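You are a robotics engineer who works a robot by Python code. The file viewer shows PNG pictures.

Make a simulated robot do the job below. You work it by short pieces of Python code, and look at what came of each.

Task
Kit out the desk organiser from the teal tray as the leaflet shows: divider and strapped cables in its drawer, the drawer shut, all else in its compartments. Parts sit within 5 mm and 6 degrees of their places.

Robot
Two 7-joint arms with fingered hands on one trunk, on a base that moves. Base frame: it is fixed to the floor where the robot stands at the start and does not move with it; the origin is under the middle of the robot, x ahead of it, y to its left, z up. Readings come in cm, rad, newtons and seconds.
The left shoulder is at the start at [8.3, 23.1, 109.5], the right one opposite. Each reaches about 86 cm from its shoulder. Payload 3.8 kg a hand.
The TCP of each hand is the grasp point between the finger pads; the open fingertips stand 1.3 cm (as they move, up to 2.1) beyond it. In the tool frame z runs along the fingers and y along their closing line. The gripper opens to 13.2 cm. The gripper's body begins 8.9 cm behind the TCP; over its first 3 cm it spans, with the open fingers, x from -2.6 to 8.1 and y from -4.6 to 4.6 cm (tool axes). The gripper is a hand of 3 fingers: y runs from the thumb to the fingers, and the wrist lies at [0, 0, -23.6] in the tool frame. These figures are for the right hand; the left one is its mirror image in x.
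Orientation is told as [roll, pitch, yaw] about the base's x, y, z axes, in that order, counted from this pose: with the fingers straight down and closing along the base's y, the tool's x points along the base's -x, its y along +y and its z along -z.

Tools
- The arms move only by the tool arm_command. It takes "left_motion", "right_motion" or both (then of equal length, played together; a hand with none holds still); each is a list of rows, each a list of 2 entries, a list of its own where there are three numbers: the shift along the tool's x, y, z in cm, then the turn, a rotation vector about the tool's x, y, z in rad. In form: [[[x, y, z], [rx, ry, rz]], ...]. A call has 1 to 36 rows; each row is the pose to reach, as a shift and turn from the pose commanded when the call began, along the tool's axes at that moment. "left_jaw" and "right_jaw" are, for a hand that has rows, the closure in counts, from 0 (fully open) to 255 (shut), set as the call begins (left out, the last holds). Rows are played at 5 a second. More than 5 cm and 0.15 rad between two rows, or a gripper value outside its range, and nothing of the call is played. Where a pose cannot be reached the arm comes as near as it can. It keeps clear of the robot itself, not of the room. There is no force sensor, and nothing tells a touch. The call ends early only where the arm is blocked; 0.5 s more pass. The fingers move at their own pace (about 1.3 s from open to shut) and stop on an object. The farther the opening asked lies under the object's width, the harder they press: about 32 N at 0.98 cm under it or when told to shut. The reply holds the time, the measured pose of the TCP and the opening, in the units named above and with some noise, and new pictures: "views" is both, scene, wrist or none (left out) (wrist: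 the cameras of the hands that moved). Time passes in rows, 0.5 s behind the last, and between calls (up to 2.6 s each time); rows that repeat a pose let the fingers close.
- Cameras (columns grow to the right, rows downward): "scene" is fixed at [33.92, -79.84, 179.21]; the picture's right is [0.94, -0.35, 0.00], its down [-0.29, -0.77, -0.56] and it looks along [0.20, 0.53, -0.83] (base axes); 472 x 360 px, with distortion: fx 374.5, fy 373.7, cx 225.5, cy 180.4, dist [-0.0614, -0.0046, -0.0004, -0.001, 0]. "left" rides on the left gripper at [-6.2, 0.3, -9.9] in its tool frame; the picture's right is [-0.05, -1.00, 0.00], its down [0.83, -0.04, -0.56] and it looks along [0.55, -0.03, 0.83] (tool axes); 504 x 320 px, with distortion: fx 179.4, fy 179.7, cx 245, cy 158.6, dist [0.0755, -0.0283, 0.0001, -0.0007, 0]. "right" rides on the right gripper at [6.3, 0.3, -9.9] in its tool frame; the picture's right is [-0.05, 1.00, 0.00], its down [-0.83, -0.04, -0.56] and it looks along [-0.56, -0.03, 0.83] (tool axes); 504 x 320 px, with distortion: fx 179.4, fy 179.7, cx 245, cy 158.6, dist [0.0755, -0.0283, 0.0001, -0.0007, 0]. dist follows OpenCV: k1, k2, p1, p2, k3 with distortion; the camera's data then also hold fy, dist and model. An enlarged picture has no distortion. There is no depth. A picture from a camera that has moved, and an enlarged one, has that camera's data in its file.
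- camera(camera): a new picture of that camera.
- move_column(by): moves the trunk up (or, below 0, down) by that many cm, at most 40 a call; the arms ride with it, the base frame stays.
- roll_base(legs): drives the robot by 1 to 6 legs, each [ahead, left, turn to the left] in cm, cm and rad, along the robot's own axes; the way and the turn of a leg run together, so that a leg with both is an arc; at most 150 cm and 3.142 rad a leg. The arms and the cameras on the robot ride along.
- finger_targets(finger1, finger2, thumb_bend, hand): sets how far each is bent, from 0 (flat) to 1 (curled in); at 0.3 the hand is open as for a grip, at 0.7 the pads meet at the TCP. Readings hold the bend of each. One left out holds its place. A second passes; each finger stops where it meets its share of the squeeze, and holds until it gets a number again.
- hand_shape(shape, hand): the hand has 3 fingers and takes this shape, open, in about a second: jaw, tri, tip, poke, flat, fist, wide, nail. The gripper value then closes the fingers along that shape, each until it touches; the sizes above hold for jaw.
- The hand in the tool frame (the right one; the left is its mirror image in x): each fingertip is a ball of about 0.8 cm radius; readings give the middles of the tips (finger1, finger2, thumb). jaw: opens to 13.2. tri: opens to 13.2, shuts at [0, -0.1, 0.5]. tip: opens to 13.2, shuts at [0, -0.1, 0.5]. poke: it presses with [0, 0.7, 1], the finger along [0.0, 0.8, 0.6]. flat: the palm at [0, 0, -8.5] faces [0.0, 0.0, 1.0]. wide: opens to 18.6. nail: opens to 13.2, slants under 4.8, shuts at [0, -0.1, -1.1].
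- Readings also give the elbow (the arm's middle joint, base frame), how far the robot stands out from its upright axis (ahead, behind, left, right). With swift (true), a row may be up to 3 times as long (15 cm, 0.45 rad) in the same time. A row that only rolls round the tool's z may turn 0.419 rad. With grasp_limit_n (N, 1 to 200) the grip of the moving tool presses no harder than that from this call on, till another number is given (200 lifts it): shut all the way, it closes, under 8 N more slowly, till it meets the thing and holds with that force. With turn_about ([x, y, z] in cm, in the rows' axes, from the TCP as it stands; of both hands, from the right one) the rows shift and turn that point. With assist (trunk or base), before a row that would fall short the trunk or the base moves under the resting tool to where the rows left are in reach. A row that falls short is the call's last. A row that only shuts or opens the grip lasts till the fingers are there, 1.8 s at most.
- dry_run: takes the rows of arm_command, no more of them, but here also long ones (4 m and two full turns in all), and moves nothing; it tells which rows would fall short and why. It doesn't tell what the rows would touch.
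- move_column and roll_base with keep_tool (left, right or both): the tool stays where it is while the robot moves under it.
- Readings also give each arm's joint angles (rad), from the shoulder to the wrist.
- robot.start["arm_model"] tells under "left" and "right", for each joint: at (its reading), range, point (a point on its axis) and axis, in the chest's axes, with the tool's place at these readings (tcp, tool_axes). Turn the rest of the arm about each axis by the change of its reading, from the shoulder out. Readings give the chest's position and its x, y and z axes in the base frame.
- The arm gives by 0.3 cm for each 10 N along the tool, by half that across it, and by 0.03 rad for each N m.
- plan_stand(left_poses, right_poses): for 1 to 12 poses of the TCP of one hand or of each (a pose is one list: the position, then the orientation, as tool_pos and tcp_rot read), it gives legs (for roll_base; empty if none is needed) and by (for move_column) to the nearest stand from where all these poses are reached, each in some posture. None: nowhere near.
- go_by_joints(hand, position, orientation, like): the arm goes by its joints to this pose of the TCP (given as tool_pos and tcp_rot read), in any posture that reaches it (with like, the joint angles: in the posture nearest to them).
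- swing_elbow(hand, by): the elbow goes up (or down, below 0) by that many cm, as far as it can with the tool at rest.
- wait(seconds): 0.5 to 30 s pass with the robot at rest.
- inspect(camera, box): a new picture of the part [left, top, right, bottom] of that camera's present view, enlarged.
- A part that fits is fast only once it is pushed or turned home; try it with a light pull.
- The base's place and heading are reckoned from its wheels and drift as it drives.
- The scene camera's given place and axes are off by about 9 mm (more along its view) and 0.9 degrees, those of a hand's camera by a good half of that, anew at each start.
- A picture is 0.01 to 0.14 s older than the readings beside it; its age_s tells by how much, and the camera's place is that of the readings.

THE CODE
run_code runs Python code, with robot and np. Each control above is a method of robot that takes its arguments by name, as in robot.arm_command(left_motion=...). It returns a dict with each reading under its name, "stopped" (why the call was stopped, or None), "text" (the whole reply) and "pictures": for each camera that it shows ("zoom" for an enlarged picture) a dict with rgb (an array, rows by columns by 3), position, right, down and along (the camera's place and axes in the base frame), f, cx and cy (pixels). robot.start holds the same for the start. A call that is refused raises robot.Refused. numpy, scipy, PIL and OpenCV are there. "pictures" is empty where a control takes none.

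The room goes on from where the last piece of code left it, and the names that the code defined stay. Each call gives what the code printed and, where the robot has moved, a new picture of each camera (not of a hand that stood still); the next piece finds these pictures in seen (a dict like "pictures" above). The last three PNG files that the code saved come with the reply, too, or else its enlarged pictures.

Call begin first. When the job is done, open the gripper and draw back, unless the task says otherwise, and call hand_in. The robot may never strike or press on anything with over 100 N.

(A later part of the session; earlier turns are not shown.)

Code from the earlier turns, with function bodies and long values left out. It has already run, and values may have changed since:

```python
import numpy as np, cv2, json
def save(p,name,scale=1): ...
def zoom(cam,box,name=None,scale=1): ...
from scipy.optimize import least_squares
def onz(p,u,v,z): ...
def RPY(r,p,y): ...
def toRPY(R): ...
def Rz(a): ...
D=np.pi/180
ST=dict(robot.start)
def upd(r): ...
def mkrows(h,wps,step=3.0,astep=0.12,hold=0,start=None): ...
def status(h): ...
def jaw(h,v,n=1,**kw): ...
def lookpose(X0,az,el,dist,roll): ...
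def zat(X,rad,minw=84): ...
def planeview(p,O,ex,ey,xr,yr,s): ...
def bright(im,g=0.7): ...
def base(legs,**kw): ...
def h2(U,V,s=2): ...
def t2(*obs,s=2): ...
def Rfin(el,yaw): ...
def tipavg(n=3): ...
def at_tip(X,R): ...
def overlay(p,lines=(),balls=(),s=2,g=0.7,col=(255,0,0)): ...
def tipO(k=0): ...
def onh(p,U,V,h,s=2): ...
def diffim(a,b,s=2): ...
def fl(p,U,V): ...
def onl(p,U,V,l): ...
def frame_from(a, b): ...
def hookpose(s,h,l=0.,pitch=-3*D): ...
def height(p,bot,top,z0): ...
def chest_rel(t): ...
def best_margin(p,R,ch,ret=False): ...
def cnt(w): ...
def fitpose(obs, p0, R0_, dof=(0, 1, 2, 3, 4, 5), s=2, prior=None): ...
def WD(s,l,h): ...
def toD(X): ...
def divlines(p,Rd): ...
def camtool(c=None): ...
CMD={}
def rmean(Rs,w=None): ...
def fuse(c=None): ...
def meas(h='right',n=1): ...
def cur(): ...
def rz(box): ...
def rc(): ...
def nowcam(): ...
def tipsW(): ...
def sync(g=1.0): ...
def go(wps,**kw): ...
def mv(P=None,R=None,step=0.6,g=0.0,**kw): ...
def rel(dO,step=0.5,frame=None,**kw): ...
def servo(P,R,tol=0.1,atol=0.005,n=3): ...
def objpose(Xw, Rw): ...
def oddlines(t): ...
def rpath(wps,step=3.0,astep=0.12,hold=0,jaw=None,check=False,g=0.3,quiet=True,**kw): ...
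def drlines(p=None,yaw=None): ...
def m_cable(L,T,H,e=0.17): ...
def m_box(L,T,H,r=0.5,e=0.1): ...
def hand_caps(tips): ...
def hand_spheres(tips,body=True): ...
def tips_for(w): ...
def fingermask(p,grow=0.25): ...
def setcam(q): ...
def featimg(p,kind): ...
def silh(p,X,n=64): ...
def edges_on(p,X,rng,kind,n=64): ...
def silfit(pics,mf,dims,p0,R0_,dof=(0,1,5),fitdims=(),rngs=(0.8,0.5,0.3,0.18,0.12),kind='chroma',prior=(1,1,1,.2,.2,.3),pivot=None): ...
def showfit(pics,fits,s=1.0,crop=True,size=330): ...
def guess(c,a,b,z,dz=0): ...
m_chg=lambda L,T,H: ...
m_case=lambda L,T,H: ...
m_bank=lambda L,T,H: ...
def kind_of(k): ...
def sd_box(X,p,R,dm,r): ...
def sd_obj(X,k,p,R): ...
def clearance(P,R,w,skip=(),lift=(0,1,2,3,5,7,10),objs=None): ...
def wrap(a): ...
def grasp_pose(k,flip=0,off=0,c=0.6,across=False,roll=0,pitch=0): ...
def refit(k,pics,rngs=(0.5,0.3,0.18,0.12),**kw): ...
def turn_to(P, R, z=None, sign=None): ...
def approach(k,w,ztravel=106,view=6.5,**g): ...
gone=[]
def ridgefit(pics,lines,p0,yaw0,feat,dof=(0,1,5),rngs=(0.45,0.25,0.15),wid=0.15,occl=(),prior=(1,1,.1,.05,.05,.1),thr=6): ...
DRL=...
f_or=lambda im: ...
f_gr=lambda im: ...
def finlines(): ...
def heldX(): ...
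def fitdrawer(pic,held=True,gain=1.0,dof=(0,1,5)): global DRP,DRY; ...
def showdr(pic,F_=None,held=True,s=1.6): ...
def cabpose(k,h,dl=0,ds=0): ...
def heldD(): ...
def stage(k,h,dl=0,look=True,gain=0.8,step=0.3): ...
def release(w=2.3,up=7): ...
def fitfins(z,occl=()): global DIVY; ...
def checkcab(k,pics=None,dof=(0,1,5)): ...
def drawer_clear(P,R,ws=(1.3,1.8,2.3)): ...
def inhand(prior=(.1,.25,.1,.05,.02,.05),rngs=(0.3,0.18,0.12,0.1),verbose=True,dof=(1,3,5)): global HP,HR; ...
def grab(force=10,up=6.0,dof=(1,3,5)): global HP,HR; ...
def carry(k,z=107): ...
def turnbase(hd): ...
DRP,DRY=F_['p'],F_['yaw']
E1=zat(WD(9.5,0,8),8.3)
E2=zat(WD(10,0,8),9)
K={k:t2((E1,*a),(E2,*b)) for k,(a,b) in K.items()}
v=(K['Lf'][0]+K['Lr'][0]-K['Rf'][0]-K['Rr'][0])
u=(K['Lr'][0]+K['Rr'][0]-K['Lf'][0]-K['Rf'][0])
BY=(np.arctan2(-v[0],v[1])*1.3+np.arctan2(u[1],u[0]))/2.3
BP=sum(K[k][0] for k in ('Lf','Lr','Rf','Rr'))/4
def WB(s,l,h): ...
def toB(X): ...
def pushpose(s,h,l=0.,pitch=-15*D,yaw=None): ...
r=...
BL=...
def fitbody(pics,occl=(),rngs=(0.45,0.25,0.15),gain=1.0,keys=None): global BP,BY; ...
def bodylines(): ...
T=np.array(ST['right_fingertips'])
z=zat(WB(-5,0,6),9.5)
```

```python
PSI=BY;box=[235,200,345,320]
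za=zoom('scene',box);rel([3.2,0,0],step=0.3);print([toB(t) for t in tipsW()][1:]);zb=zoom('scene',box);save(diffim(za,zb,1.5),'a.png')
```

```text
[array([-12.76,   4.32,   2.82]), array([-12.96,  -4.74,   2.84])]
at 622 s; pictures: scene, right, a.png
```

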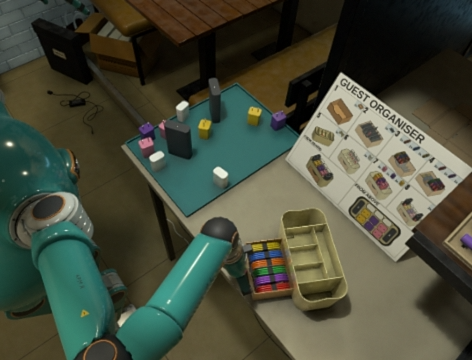

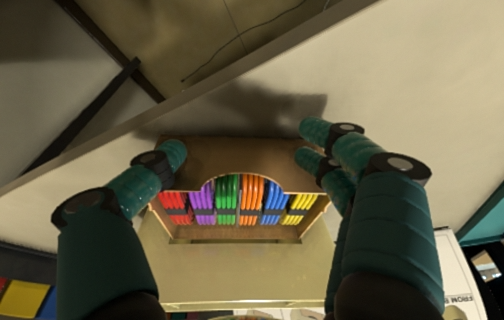

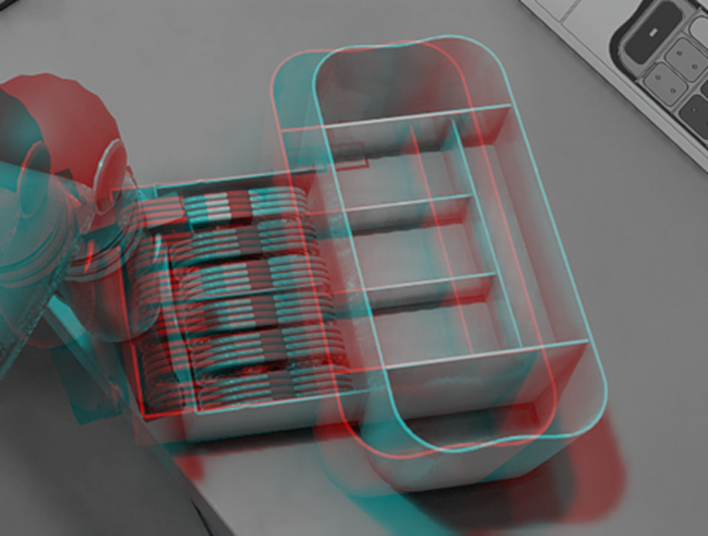

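```python
rel([-1.0,0,0.3],step=0.5);rel([0,0,11],step=2);BP=WB(2.55,0,0);DRP=WD(2.6,0,0)
upd(robot.hand_shape(shape='jaw',hand='right'));jaw('right',0);sync(0.7)
go([(WB(-9,0,16),RPY(0,-0.1,BY))]);meas()
z=zat(WB(-5,0,6),9.5);fitbody([z],rngs=(0.8,0.45,0.25,0.15));fitdrawer(z,held=False);print(toB(DRP),(DRY-BY)/D)
a=zat(WB(-5.3,-5.6,4.5),1.5);b=zat(WB(-5.3,5.6,4.5),1.5);save(bright(np.hstack([a['rgb'],b['rgb']])),'b.png')
Xc=WB(-5.2,6.6,1.5)
P,R=lookpose(Xc,BY-55*D,24*D,22,0);print(toB(P),[toB(P+R@np.array(t)) for t in [(0,8.4,1),(0,-8.4,1),(8.1,0,-9)]],clearance(P,R,13.2,skip=gone))
go([(WB(-13,8,15),None),(P+[0,0,5],R),(P,R)]);meas()
V3=zat(WB(-5.2,6.6,2.6),3.0);save(bright(V3['rgb'][::-1,::-1]),'a.png',2)
```

```text
body d [0.01 0.07] 0.66 res 0.007 [118]
 drawer d [ 0.   -0.03] 1.49 res 0.013 [36]
[-9.86  0.03  0.  ] 0.44777494736813855
[-10.69  14.45   5.43] [array([-3.73, 19.13,  4.35]), array([-17.05,   8.9 ,   4.83]), array([-17.72,  23.75,   8.72])] (3.53, 'caseB')
at 631 s; pictures: scene, right, b.png, a.png
```

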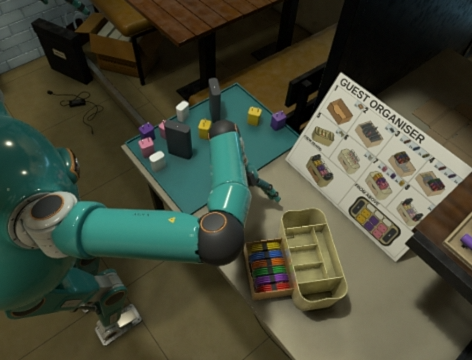

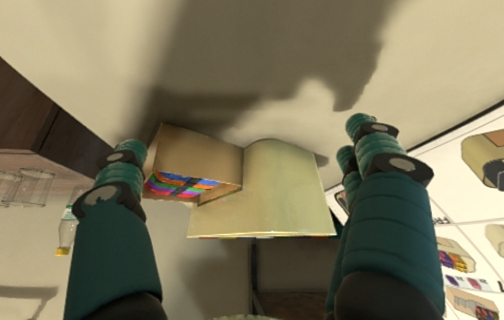

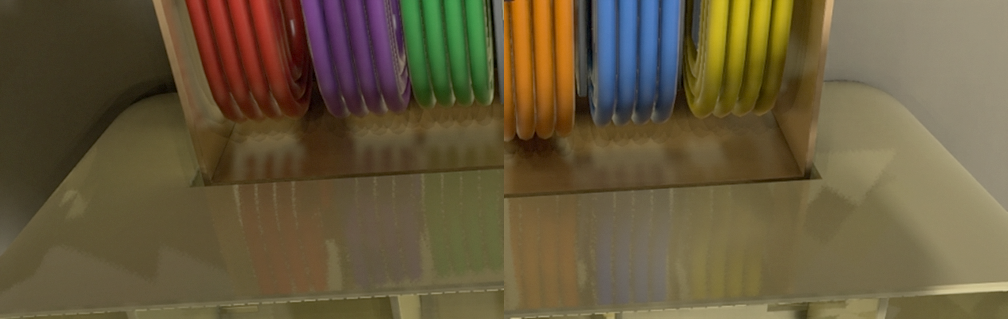

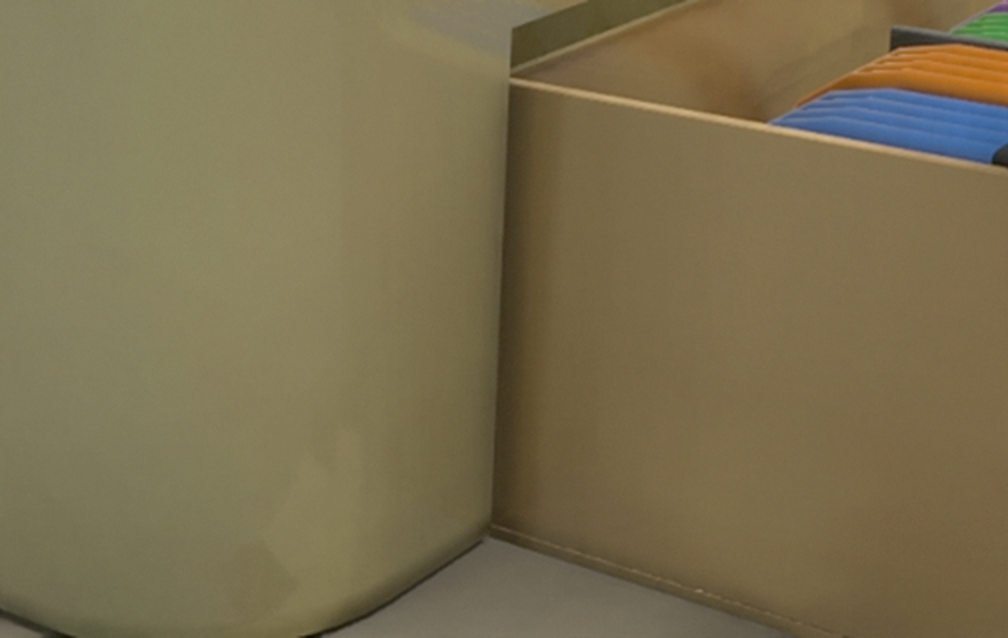

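```python
go([(CMD['p']+[0,0,9],None)]);go([(WD(0.3,0,14),RPY(0,0,DRY))])
upd(robot.hand_shape(shape='wide',hand='right'));meas();print(ST['right_gripper_width'],ST['right_fingertips'])
for v in (45,60):
    jaw('right',v);meas();print(v,ST['right_gripper_width'],ST['right_fingertips'])
z=zat(WB(-5,0,6),9.5);fitbody([z]);z=zat(WD(0,0,4),7.5);fitdrawer(z,held=False);print(toB(DRP),(DRY-BY)/D)
```

```text
18.55 [[1.22, 10.24, -1.21], [-1.15, 10.3, -1.34], [-0.01, -10.2, -1.6]]
45 15.25 [[1.26, 8.48, -0.1], [-1.21, 8.46, -0.1], [0.03, -8.57, -0.22]]
60 14.0 [[1.18, 8.03, 0.23], [-1.24, 7.93, 0.26], [-0.02, -7.99, 0.11]]
 body d [-0.09 -0.04] 0.17 res 0.005 [103]
 drawer d [ 0.   -0.03] -0.34 res 0.003 [64]
[-9.77  0.08  0.  ] -0.06306258990868487
at 639 s; pictures: scene, right, 1344_zoom.png, 1345_zoom.png
```

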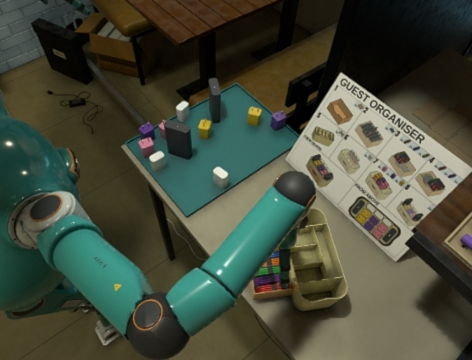

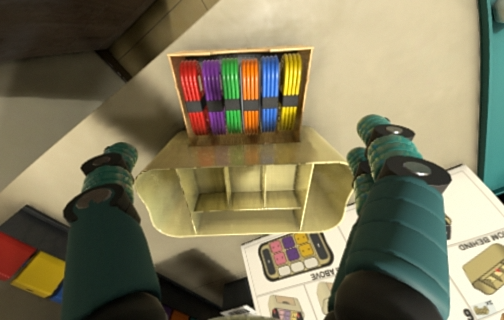

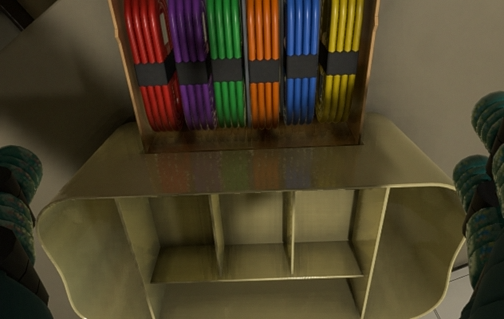

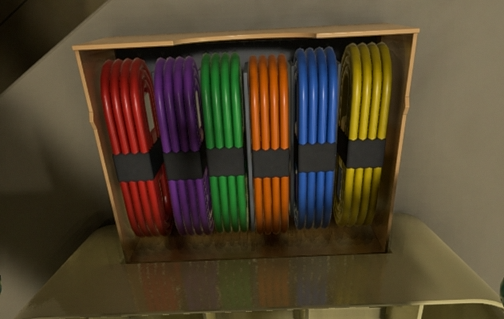

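```python
jaw('right',45);Rg=RPY(0,0,DRY)
go([(WD(0.3,0.03,8),Rg)],step=1.5);servo(WD(0.3,0.03,6.5),Rg,tol=0.1);mv(WD(0.3,0.03,4.7),Rg,step=0.4);print(CMD['e'],[toD(t) for t in tipsW()])
za=zoom('scene',box)
jaw('right',255,grasp_limit_n=8);meas();print(ST['right_gripper_width'],[toD(t) for t in tipsW()])
z=rz([60,0,444,243]);save(overlay(z,drlines(),s=1.6),'a.png')
```

```text
servo err [-0.04  0.08 -0.04] 0.21 n 1
[-0.07  0.02  0.01] [array([-1.01,  8.36,  4.76]), array([1.43, 8.47, 4.82]), array([ 0.15, -8.63,  5.11])]
12.82 [array([-0.9 ,  7.16,  4.17]), array([1.49, 7.15, 4.2 ]), array([ 0.22, -7.51,  4.34])]
at 646 s; pictures: scene, right, a.png
```

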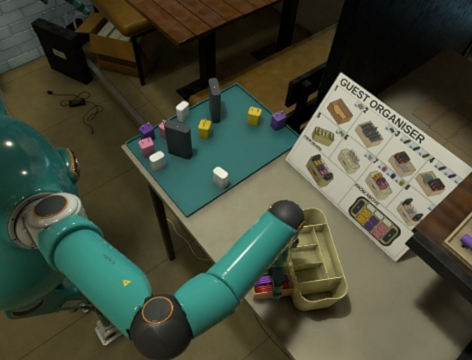

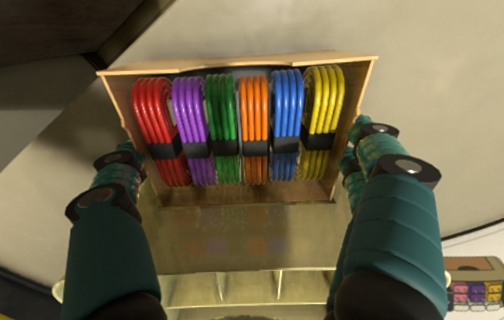

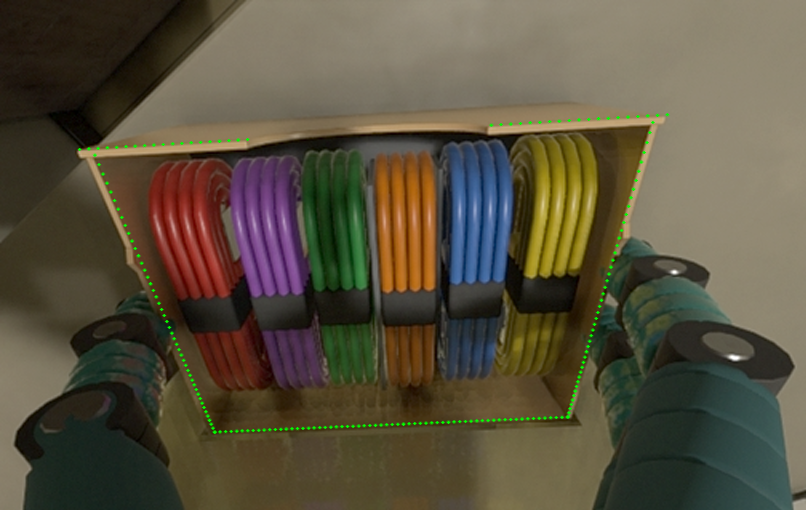

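```python
PSI=BY
def dr6(z):
    F_=ridgefit([z],DRL+[((4.77,-6.3,5.0),(4.77,6.3,5.0))],DRP,DRY,f_or,dof=range(6),prior=(1,1,1,.1,.1,.1),rngs=(0.5,0.3,0.15))
    print(' drawer6 in body',toB(F_['p']),F_['x'][3:]/D,'rear corners',toB(F_['p']+F_['R']@[4.85,-6.56,0]),toB(F_['p']+F_['R']@[4.85,6.56,0]),F_['n']);return F_
dr6(z)
rel([0,0,0.32],step=0.1);meas();z=rz([60,0,444,243]);F_=dr6(z);print(CMD['e'])
za=zoom('scene',box);rel([1.2,0,0],step=0.15);meas();zb=zoom('scene',box);save(diffim(za,zb,1.5),'a.png')
z=rz([60,0,444,243]);save(bright(z['rgb']),'b.png',1.6)
```

```text
drawer6 in body [-9.65  0.04  0.1 ] [-0.38 -1.06 -0.02] rear corners [-4.81 -6.53  0.23] [-4.79  6.59  0.15] [57]
 drawer6 in body [-9.74 -0.02  0.11] [-1.31 -0.02 -0.17] rear corners [-4.92 -6.6   0.26] [-4.86  6.51 -0.04] [49]
[-0.09 -0.02 -0.19]
at 650 s; pictures: scene, right, a.png, b.png
```

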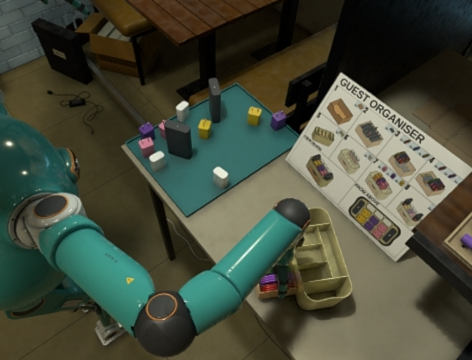

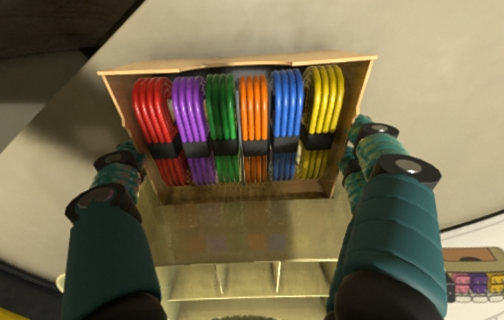

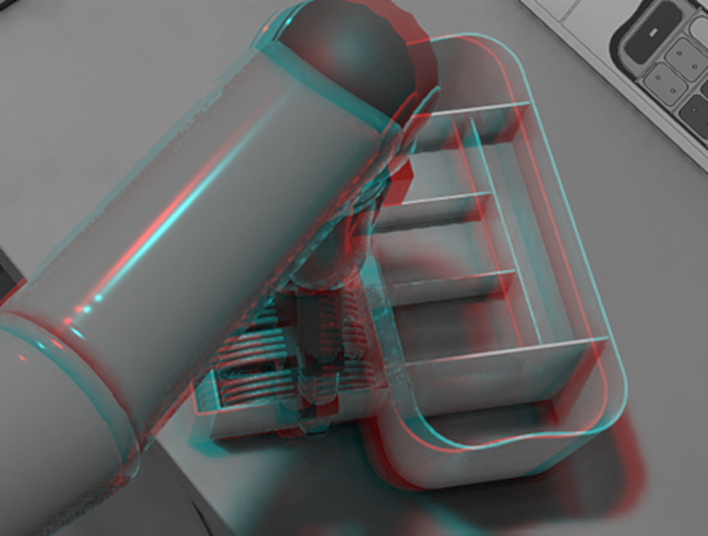

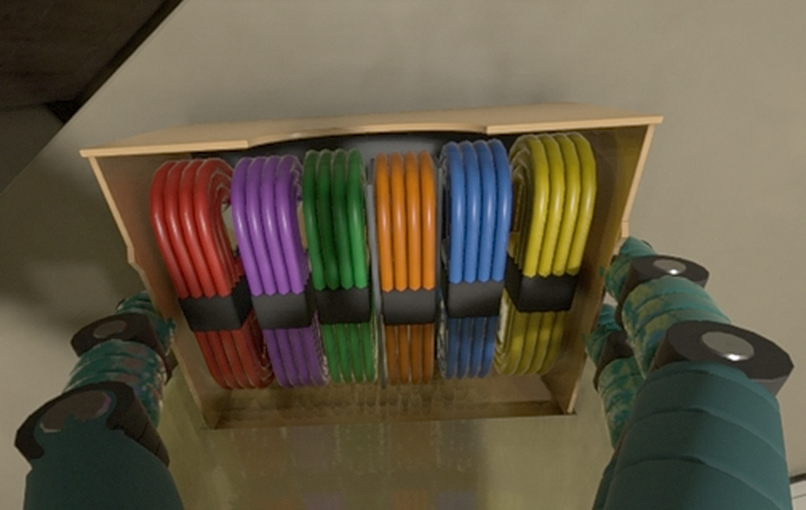

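```python
BP=WB(1.1,0,0);DRP=WD(1.2,0,0)
rel([-2.5,0,0.2],step=0.3);meas();DRP=WD(-2.5,0,0);print(CMD['e'])
zoom('scene',[268,275,318,312],'a.png',2)
z=zoom('scene',[322,118,362,148]);save(bright(z['rgb'][60:300,100:400]),'b.png',2.5)
```

```text
[-0.04  0.03 -0.06]
at 653 s; pictures: scene, right, a.png, b.png
```

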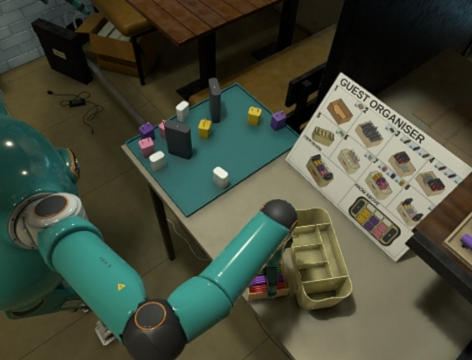

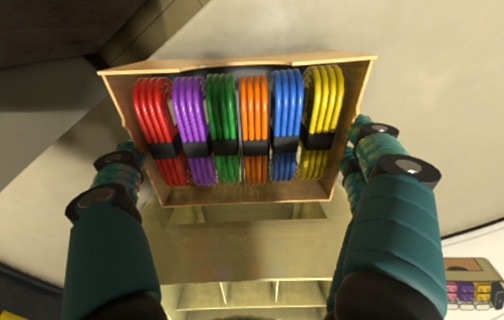

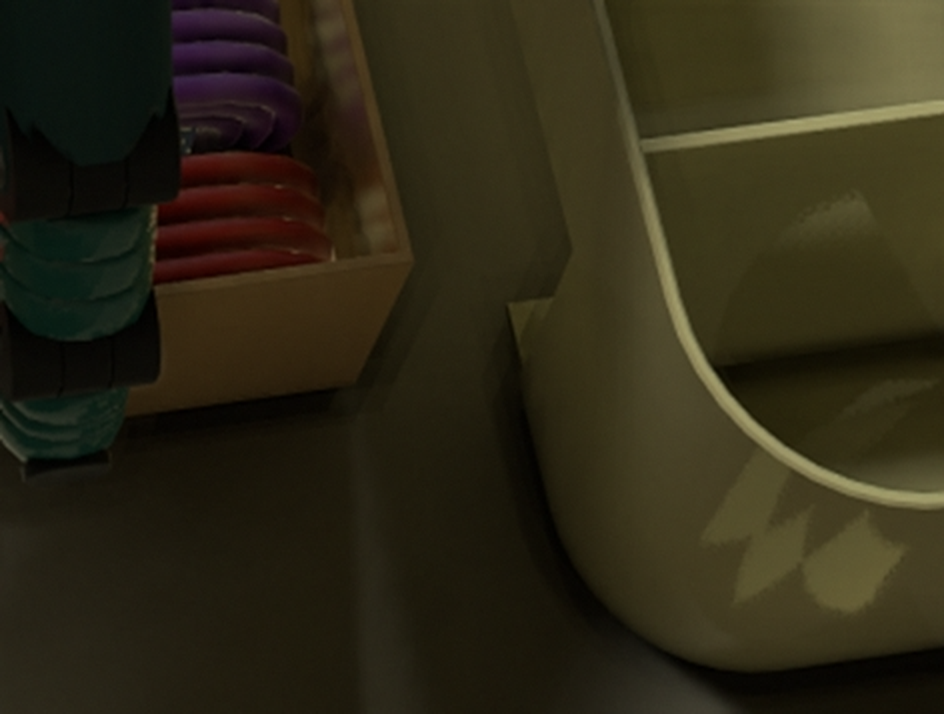

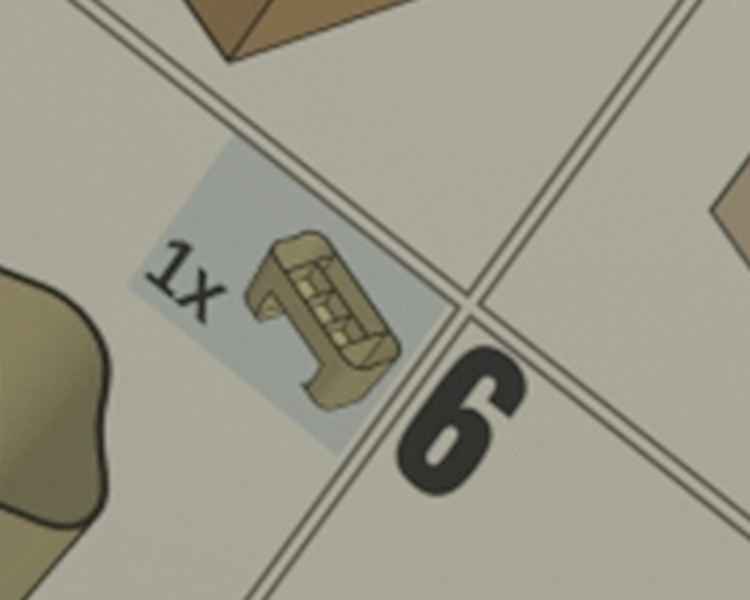

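```python
def relcheck(name=None):
    global DRP,DRY
    meas();P,R=cur();z=rz([60,20,444,290])
    fitbody([z],rngs=(0.5,0.3,0.15),keys=['front','L','R','dL','dR'])
    lift=P[2]-(87.92+4.71);F_=ridgefit([z],DRL,np.r_[DRP[:2],87.92+lift],DRY,f_or,rngs=(0.5,0.3,0.15));DRP,DRY=F_['p'],F_['yaw']
    print(' lift',round(lift,2),'drawer in body',toB(DRP)[:2],'yaw',round((DRY-BY)/D,2),'rear',toB(WD(4.85,0,0))[:2],F_['n'],'hand rp',toRPY(R)[:2]/D)
    if name: save(overlay(z,drlines()+bodylines()+[([WB(-5.35,-6.68,5),WB(-5.35,-6.68,5.55),WB(-5.35,6.68,5.55),WB(-5.35,6.68,5)],(255,0,0))],s=2),name)
    return lift
lift=relcheck('a.png')
```

```text
body d [-0.22  0.  ] 1.14 res 0.007 [23]
 lift 0.44 drawer in body [-11.89   0.31] yaw -1.26 rear [-7.05  0.2 ] [45] hand rp [-0.05 -0.29]
at 653 s; pictures: scene, a.png
```

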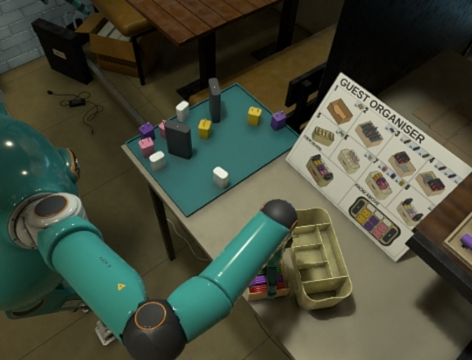

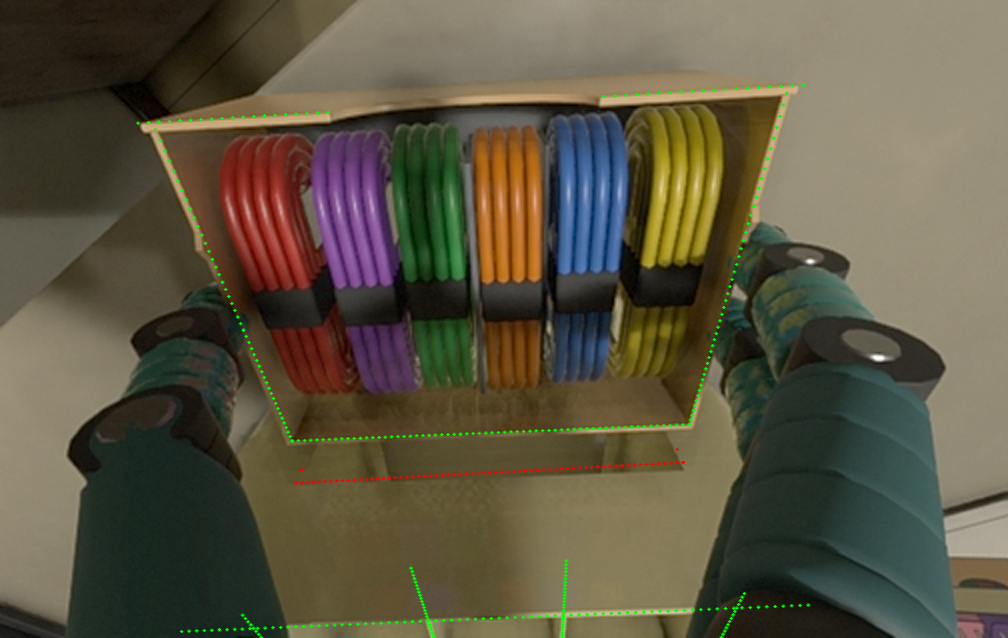

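```python
zm=rz([150,178,346,262]);save(bright(zm['rgb'][40:280]),'a.png',2)
```

```text
at 653 s; pictures: a.png
```

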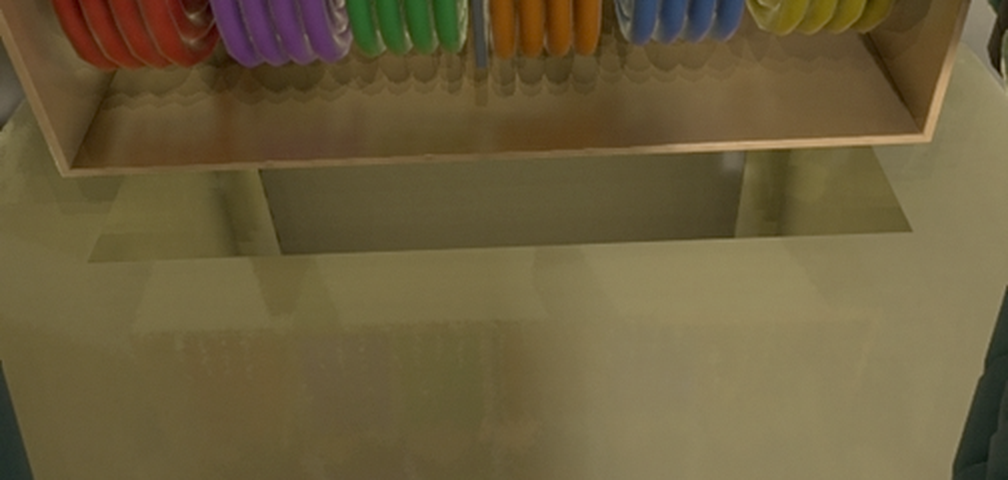

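```python
a,b=onz(zm,*h2(88,262+80),87.92+5.55),onz(zm,*h2(913,232+80),87.92+5.55)
c,d=onz(zm,*h2(63,177+80),87.92+5.0+lift),onz(zm,*h2(932,141+80),87.92+5.0+lift)
print(np.linalg.norm(a-b),np.linalg.norm(c-d))
BY=np.arctan2(-(b-a)[0],(b-a)[1]);BP=np.r_[((a+b)/2)[:2],87.92]+Rz(BY)@[5.38,0,0];PSI=BY
print(BP,BY/D,toB(c),toB(d),(np.arctan2(-(d-c)[0],(d-c)[1])-BY)/D)
```

```text
13.381326281439696 13.17031518966151
[ 66.79 -53.78  87.92] -12.026858638139254 [-7.3  -6.56  5.44] [-7.36  6.61  5.44] 0.2697886885811676
at 653 s; pictures: none, as the robot has not moved
```

```python
mv(CMD['p']+Rz(BY)@[1.6,-0.02,-0.05],Rz(-0.25*D)@CMD['R'],step=0.25);P,R=meas();lift=P[2]-(87.92+4.71);print(lift,CMD['e'])
zm=rz([150,170,346,254]);save(bright(zm['rgb'][70:250]),'a.png',2)
```

```text
0.4695837679279862 [-0.15  0.13 -0.01]
at 656 s; pictures: scene, right, a.png
```

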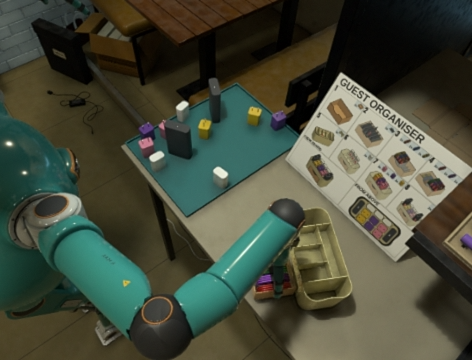

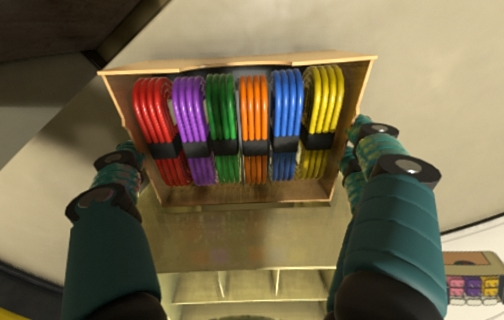

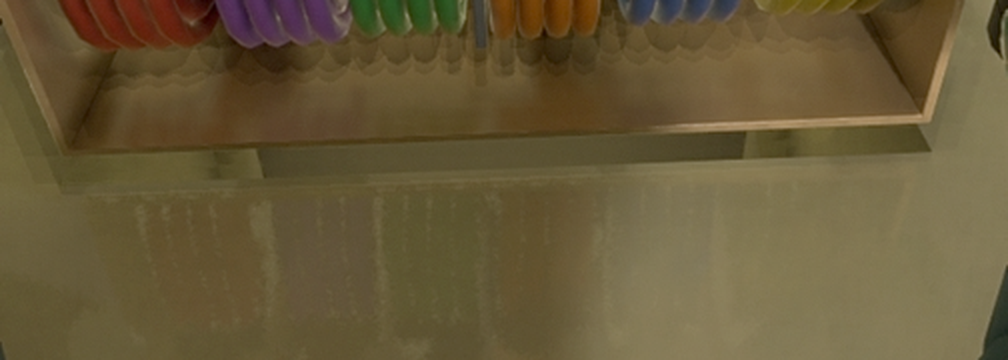

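```python
a,b=onz(zm,*h2(48,185+140),87.92+5.55),onz(zm,*h2(931,151+140),87.92+5.55)
c,d=onz(zm,*h2(63,156+140),87.92+5.0+lift),onz(zm,*h2(932,121+140),87.92+5.0+lift)
print(toB(a),toB(b),toB(c),toB(d));dl=(toB(a)[1]+toB(b)[1]-toB(c)[1]-toB(d)[1])/2;print(dl)
za=zoom('scene',box)
rel([0.15,dl,-0.12],step=0.1);rel([0.9,0,0],step=0.1);P,R=meas();print(P[2]-(87.92+4.71),CMD['e'])
zb=zoom('scene',box);save(diffim(za,zb,1.3),'b.png')
zm=rz([150,170,346,254]);save(bright(zm['rgb'][70:250]),'a.png',2)
```

```text
[-5.32 -6.9   5.55] [-5.35  6.72  5.55] [-5.87 -6.53  5.47] [-5.92  6.64  5.47]
-0.14842897801435706
0.32035816401490536 [-0.11  0.   -0.03]
at 659 s; pictures: scene, right, b.png, a.png
```

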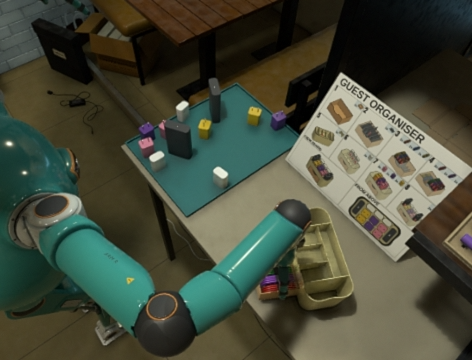

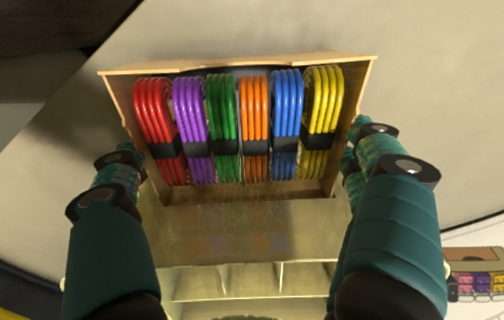

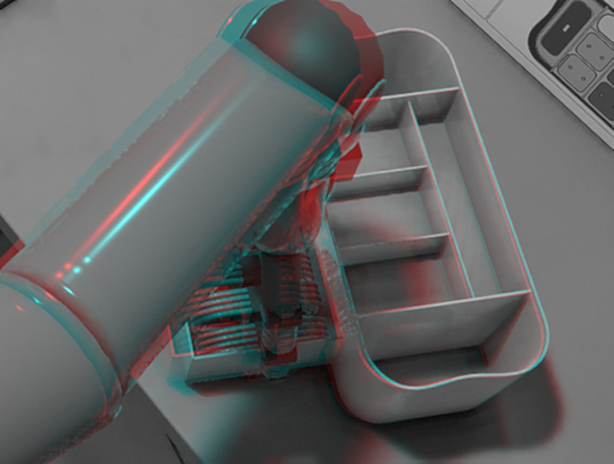

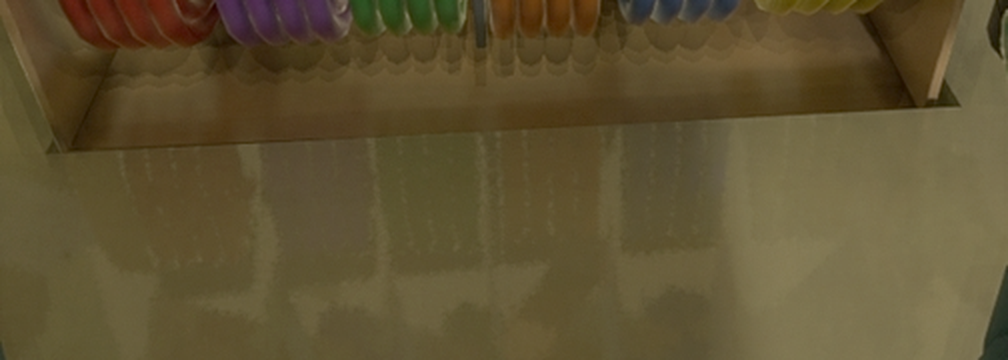

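```python
rel([-0.35,0,0],step=0.12);mv(CMD['p']+Rz(BY)@[0,0.15,0.03],Rz(0.6*D)@CMD['R'],step=0.1)
za=zoom('scene',box)
rel([1.1,0,0],step=0.1);P,R=meas();print(P[2]-(87.92+4.71),CMD['e'])
zb=zoom('scene',box);save(diffim(za,zb,1.3),'b.png')
zm=rz([150,170,346,254]);save(bright(zm['rgb'][50:230]),'a.png',2)
```

```text
0.3253093952597794 [-0.08  0.03 -0.03]
at 664 s; pictures: scene, right, b.png, a.png
```

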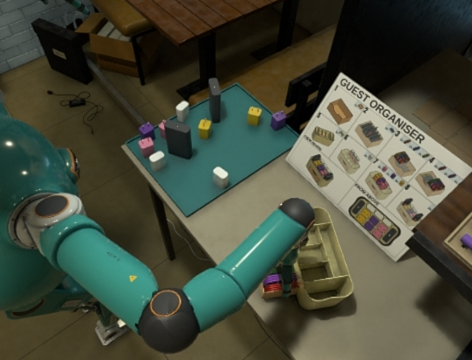

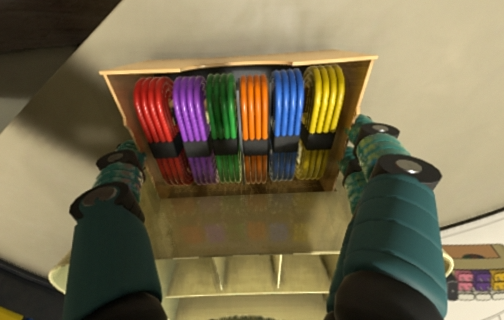

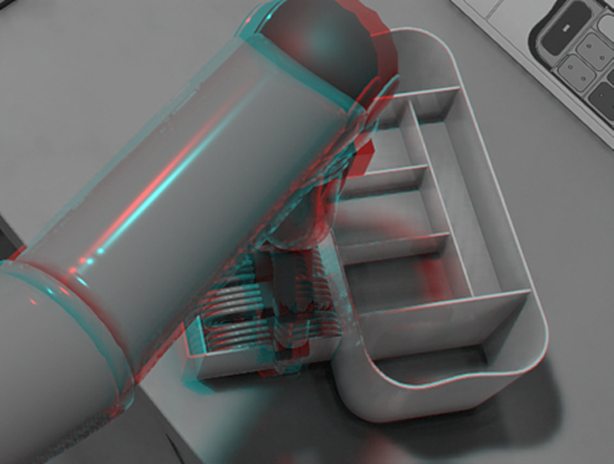

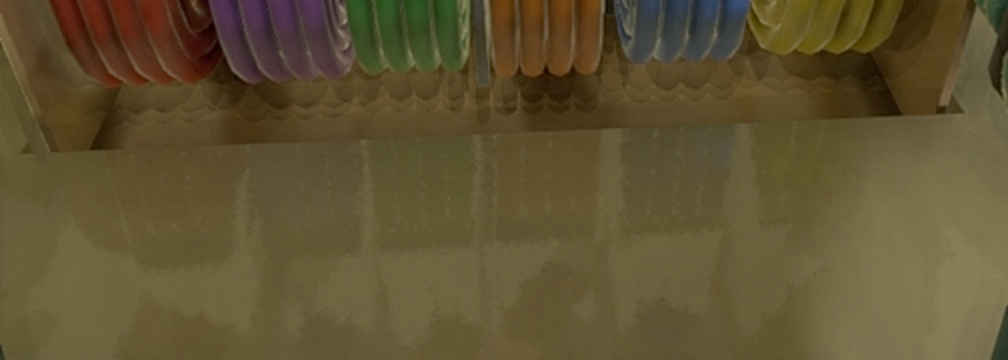

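```python
rel([0.4,0,-0.05],step=0.1);rel([0,0,-0.2],step=0.1)
jaw('right',45);rel([0,0,3],step=0.6);rel([-1,0,7.5],step=2)
upd(robot.hand_shape(shape='jaw',hand='right'));jaw('right',0);meas();sync(0.7)
DRP=WB(-8.55,0,0);DRY=BY
z=zat(WB(-4,0,6),9.5);fitbody([z],rngs=(0.6,0.3,0.15));fitdrawer(z,held=False);print(toB(DRP),(DRY-BY)/D);save(overlay(z,drlines()+bodylines(),s=1.5),'a.png')
```

```text
body d [0.02 0.  ] 0.97 res 0.02 [115]
 drawer d [ 0.   -0.12] 0.33 res 0.01 [31]
[-8.57  0.02  0.  ] -0.6365358618385656
at 671 s; pictures: scene, right, a.png
```

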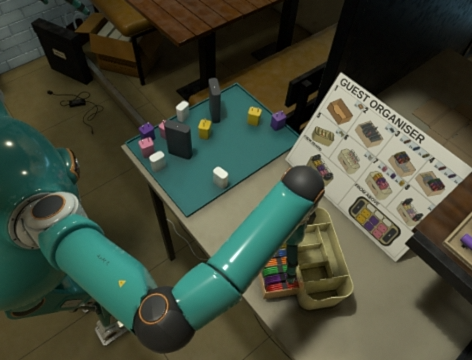

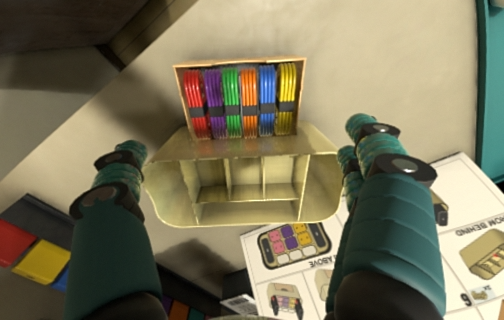

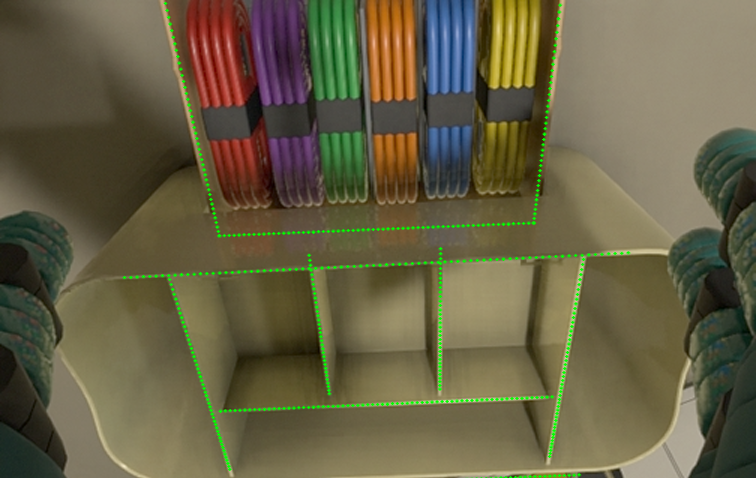

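```python
upd(robot.finger_targets(finger1=0.48,finger2=0.48,thumb_bend=0.48,hand='right'));upd(robot.wait(seconds=1.5));meas();T=np.array(ST['right_fingertips']);print(T)
go([pushpose(-15,15),pushpose(-15,9),(*pushpose(-14.8,2.7),1.0)]);servo(*pushpose(-14.0,2.7),tol=0.12);PSI=BY
za=zoom('scene',box);rel([2.6,0,0],step=0.25);print([toB(t) for t in tipsW()][1:]);zb=zoom('scene',box);save(diffim(za,zb,1.3),'a.png')
```

```text
[[ 1.19  4.86  0.7 ]
 [-1.2   4.8   0.77]
 [ 0.09 -6.66  0.59]]
servo err [-0.02  0.    0.05] 0.27 n 0
[array([-12.07,   5.47,   3.2 ]), array([-12.35,  -3.64,   2.82])]
at 681 s; pictures: scene, right, a.png
```

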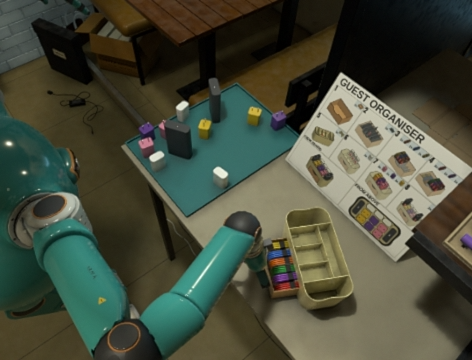

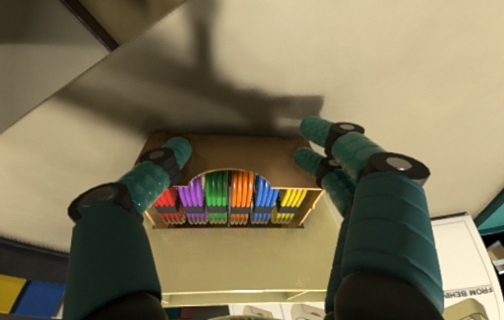

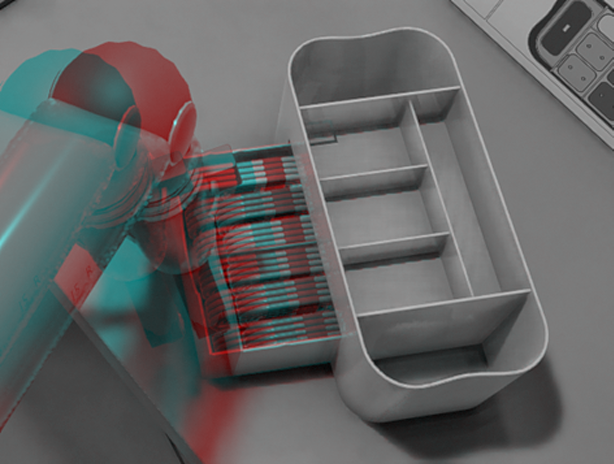

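```python
mv(CMD['p'],Rz(1.1*D)@CMD['R'])
za=zoom('scene',box);rel([3.0,0,0],step=0.25);print([toB(t) for t in tipsW()][1:]);zb=zoom('scene',box)
rel([2.2,0,0],step=0.2);print([toB(t) for t in tipsW()][1:]);zc=zoom('scene',box);save(np.hstack([diffim(za,zb,1.1),diffim(zb,zc,1.1)]),'a.png')
```

```text
[array([-9.13,  5.13,  3.17]), array([-9.36, -3.62,  2.89])]
[array([-7.01,  5.47,  3.15]), array([-7.06, -3.47,  2.96])]
at 687 s; pictures: scene, right, a.png
```

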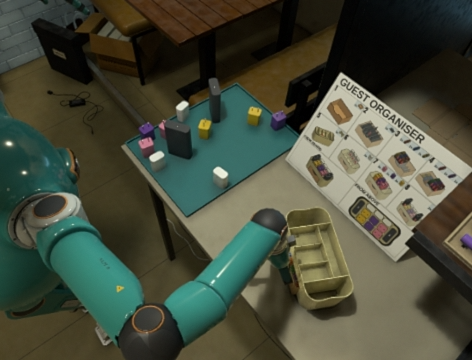

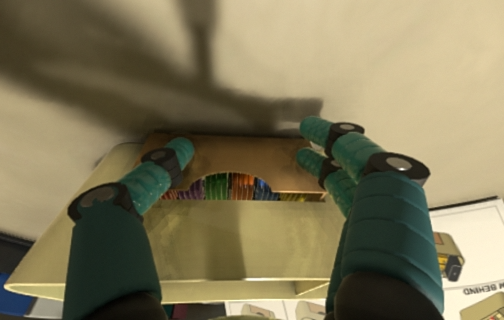

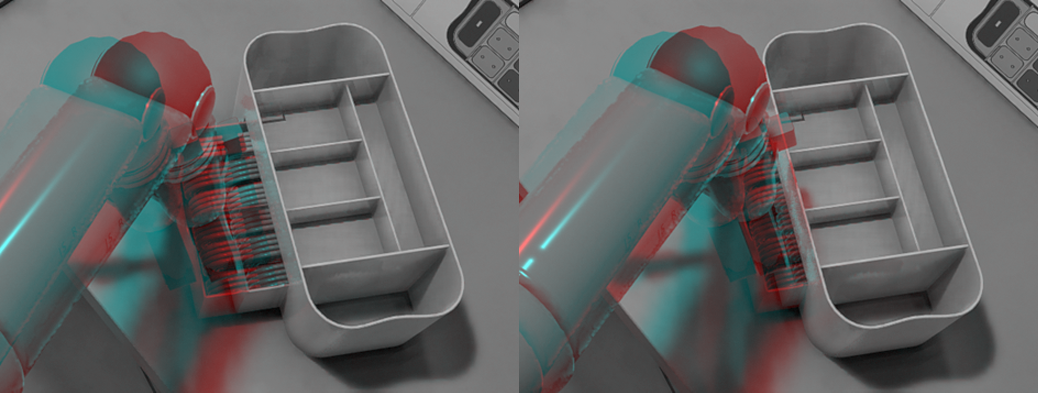

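```python
za=zoom('scene',box);rel([1.25,0,0],step=0.12);print([toB(t) for t in tipsW()][1:]);zb=zoom('scene',box);save(diffim(za,zb,1.3),'a.png')
rel([-1.2,0,0.2],step=0.5);rel([-3,0,5],step=1.5)
upd(robot.hand_shape(shape='jaw',hand='right'));jaw('right',0);meas();sync(0.7)
go([(WB(-11,0,12),RPY(0,-0.2,BY))]);meas();z=zat(WB(-4,0,5.5),7.5);fitbody([z])
def frontlines(s): return [([WB(s,-6.56,0.15),WB(s,6.56,0.15)],(255,0,0)),([WB(s,-6.56,5.33),WB(s,-2.7,5.33)],(255,0,0)),([WB(s,6.56,5.33),WB(s,2.7,5.33)],(255,0,0))]
save(overlay(z,bodylines()[:1]+frontlines(-5.23)),'b.png');F1=z
```

```text
[array([-5.82,  5.42,  3.15]), array([-5.87, -3.83,  3.06])]
 body d [0.02 0.07] -0.09 res 0.012 [137]
at 695 s; pictures: scene, right, a.png, b.png
```

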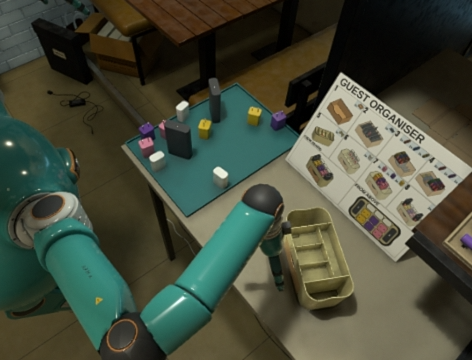

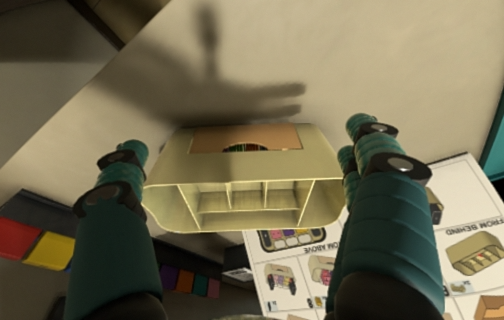

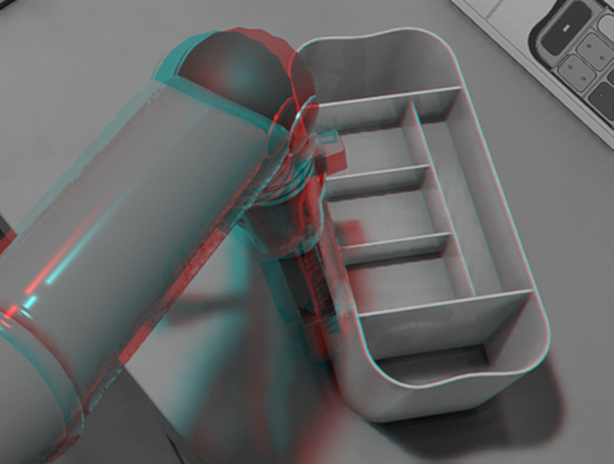

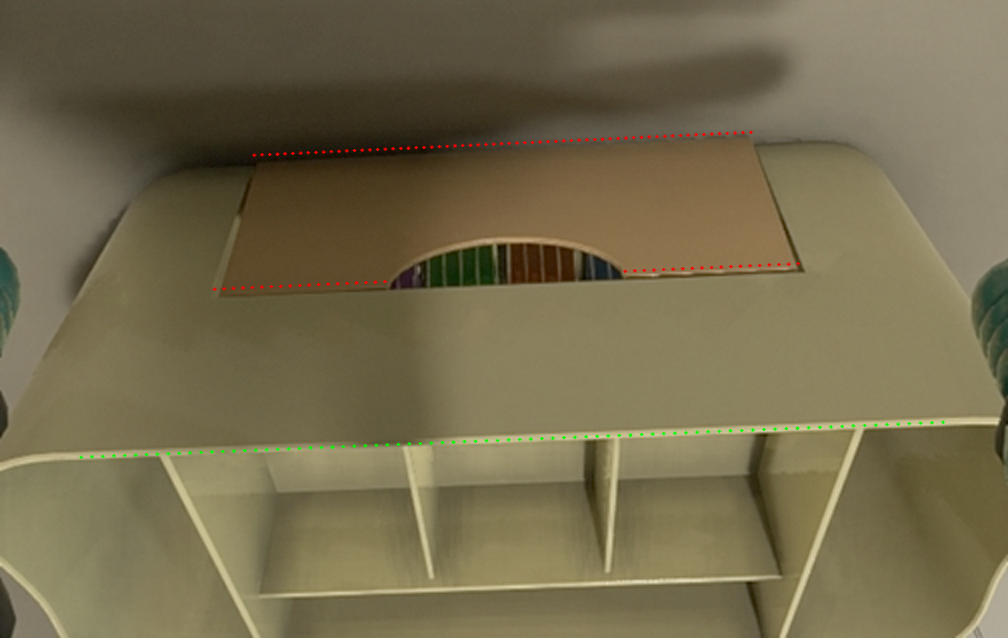

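```python
Rg=RPY(0,0,BY-90*D)
turn_to(WB(0,0,15),Rg,z=WB(0,0,17)[2]);meas();z=zat(WB(0,0,8),9);fitbody([z],keys=['L','R','dL','dR','front'])
Rg=RPY(0,0,BY-90*D);servo(WB(0,0,12.2),Rg,tol=0.12);mv(WB(0,0,9.4),Rg,step=0.5);print(CMD['e'],[toB(t) for t in tipsW()])
jaw('right',255,grasp_limit_n=12);meas();print(ST['right_gripper_width'],[toB(t) for t in tipsW()])
tgt=np.array([60.92,-52.52,87.92]);d=tgt-BP;print(d)
mv(CMD['p']+d+[0,0,0.05],None,step=0.3);print(CMD['e']);BP=tgt.copy()
jaw('right',0);mv(CMD['p']+[0,0,2.5],step=0.6);mv(CMD['p']+[0,0,6],step=2);sync(0.7)
turn_to(WB(-9,0,14),RPY(0,-0.1,BY),z=WB(0,0,17)[2]);meas();z=zat(WB(-2,0,6.5),8.5);fitbody([z],rngs=(0.7,0.4,0.25,0.15));print(BP,BY/D)
save(overlay(z,bodylines()+frontlines(-5.2),s=1.6),'b.png')
```

```text
body d [ 0.33 -0.09] -0.05 res 0.004 [94]
servo err [0.05 0.02 0.04] 0.12 n 2
[-0.12 -0.06  0.05] [array([7.34, 1.08, 8.84]), array([ 7.33, -1.3 ,  8.91]), array([-7.7 , -0.12,  8.9 ])]
10.36 [array([5.95, 1.13, 8.95]), array([ 5.94, -1.24,  8.95]), array([-6.3 , -0.04,  9.13])]
[-6.23  1.35  0.  ]
[-0.18 -0.   -0.09]
 body d [-0.21  0.15] -0.01 res 0.01 [119]
[ 60.74 -52.33  87.92] -11.205062716362933
at 718 s; pictures: scene, right, b.png
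```

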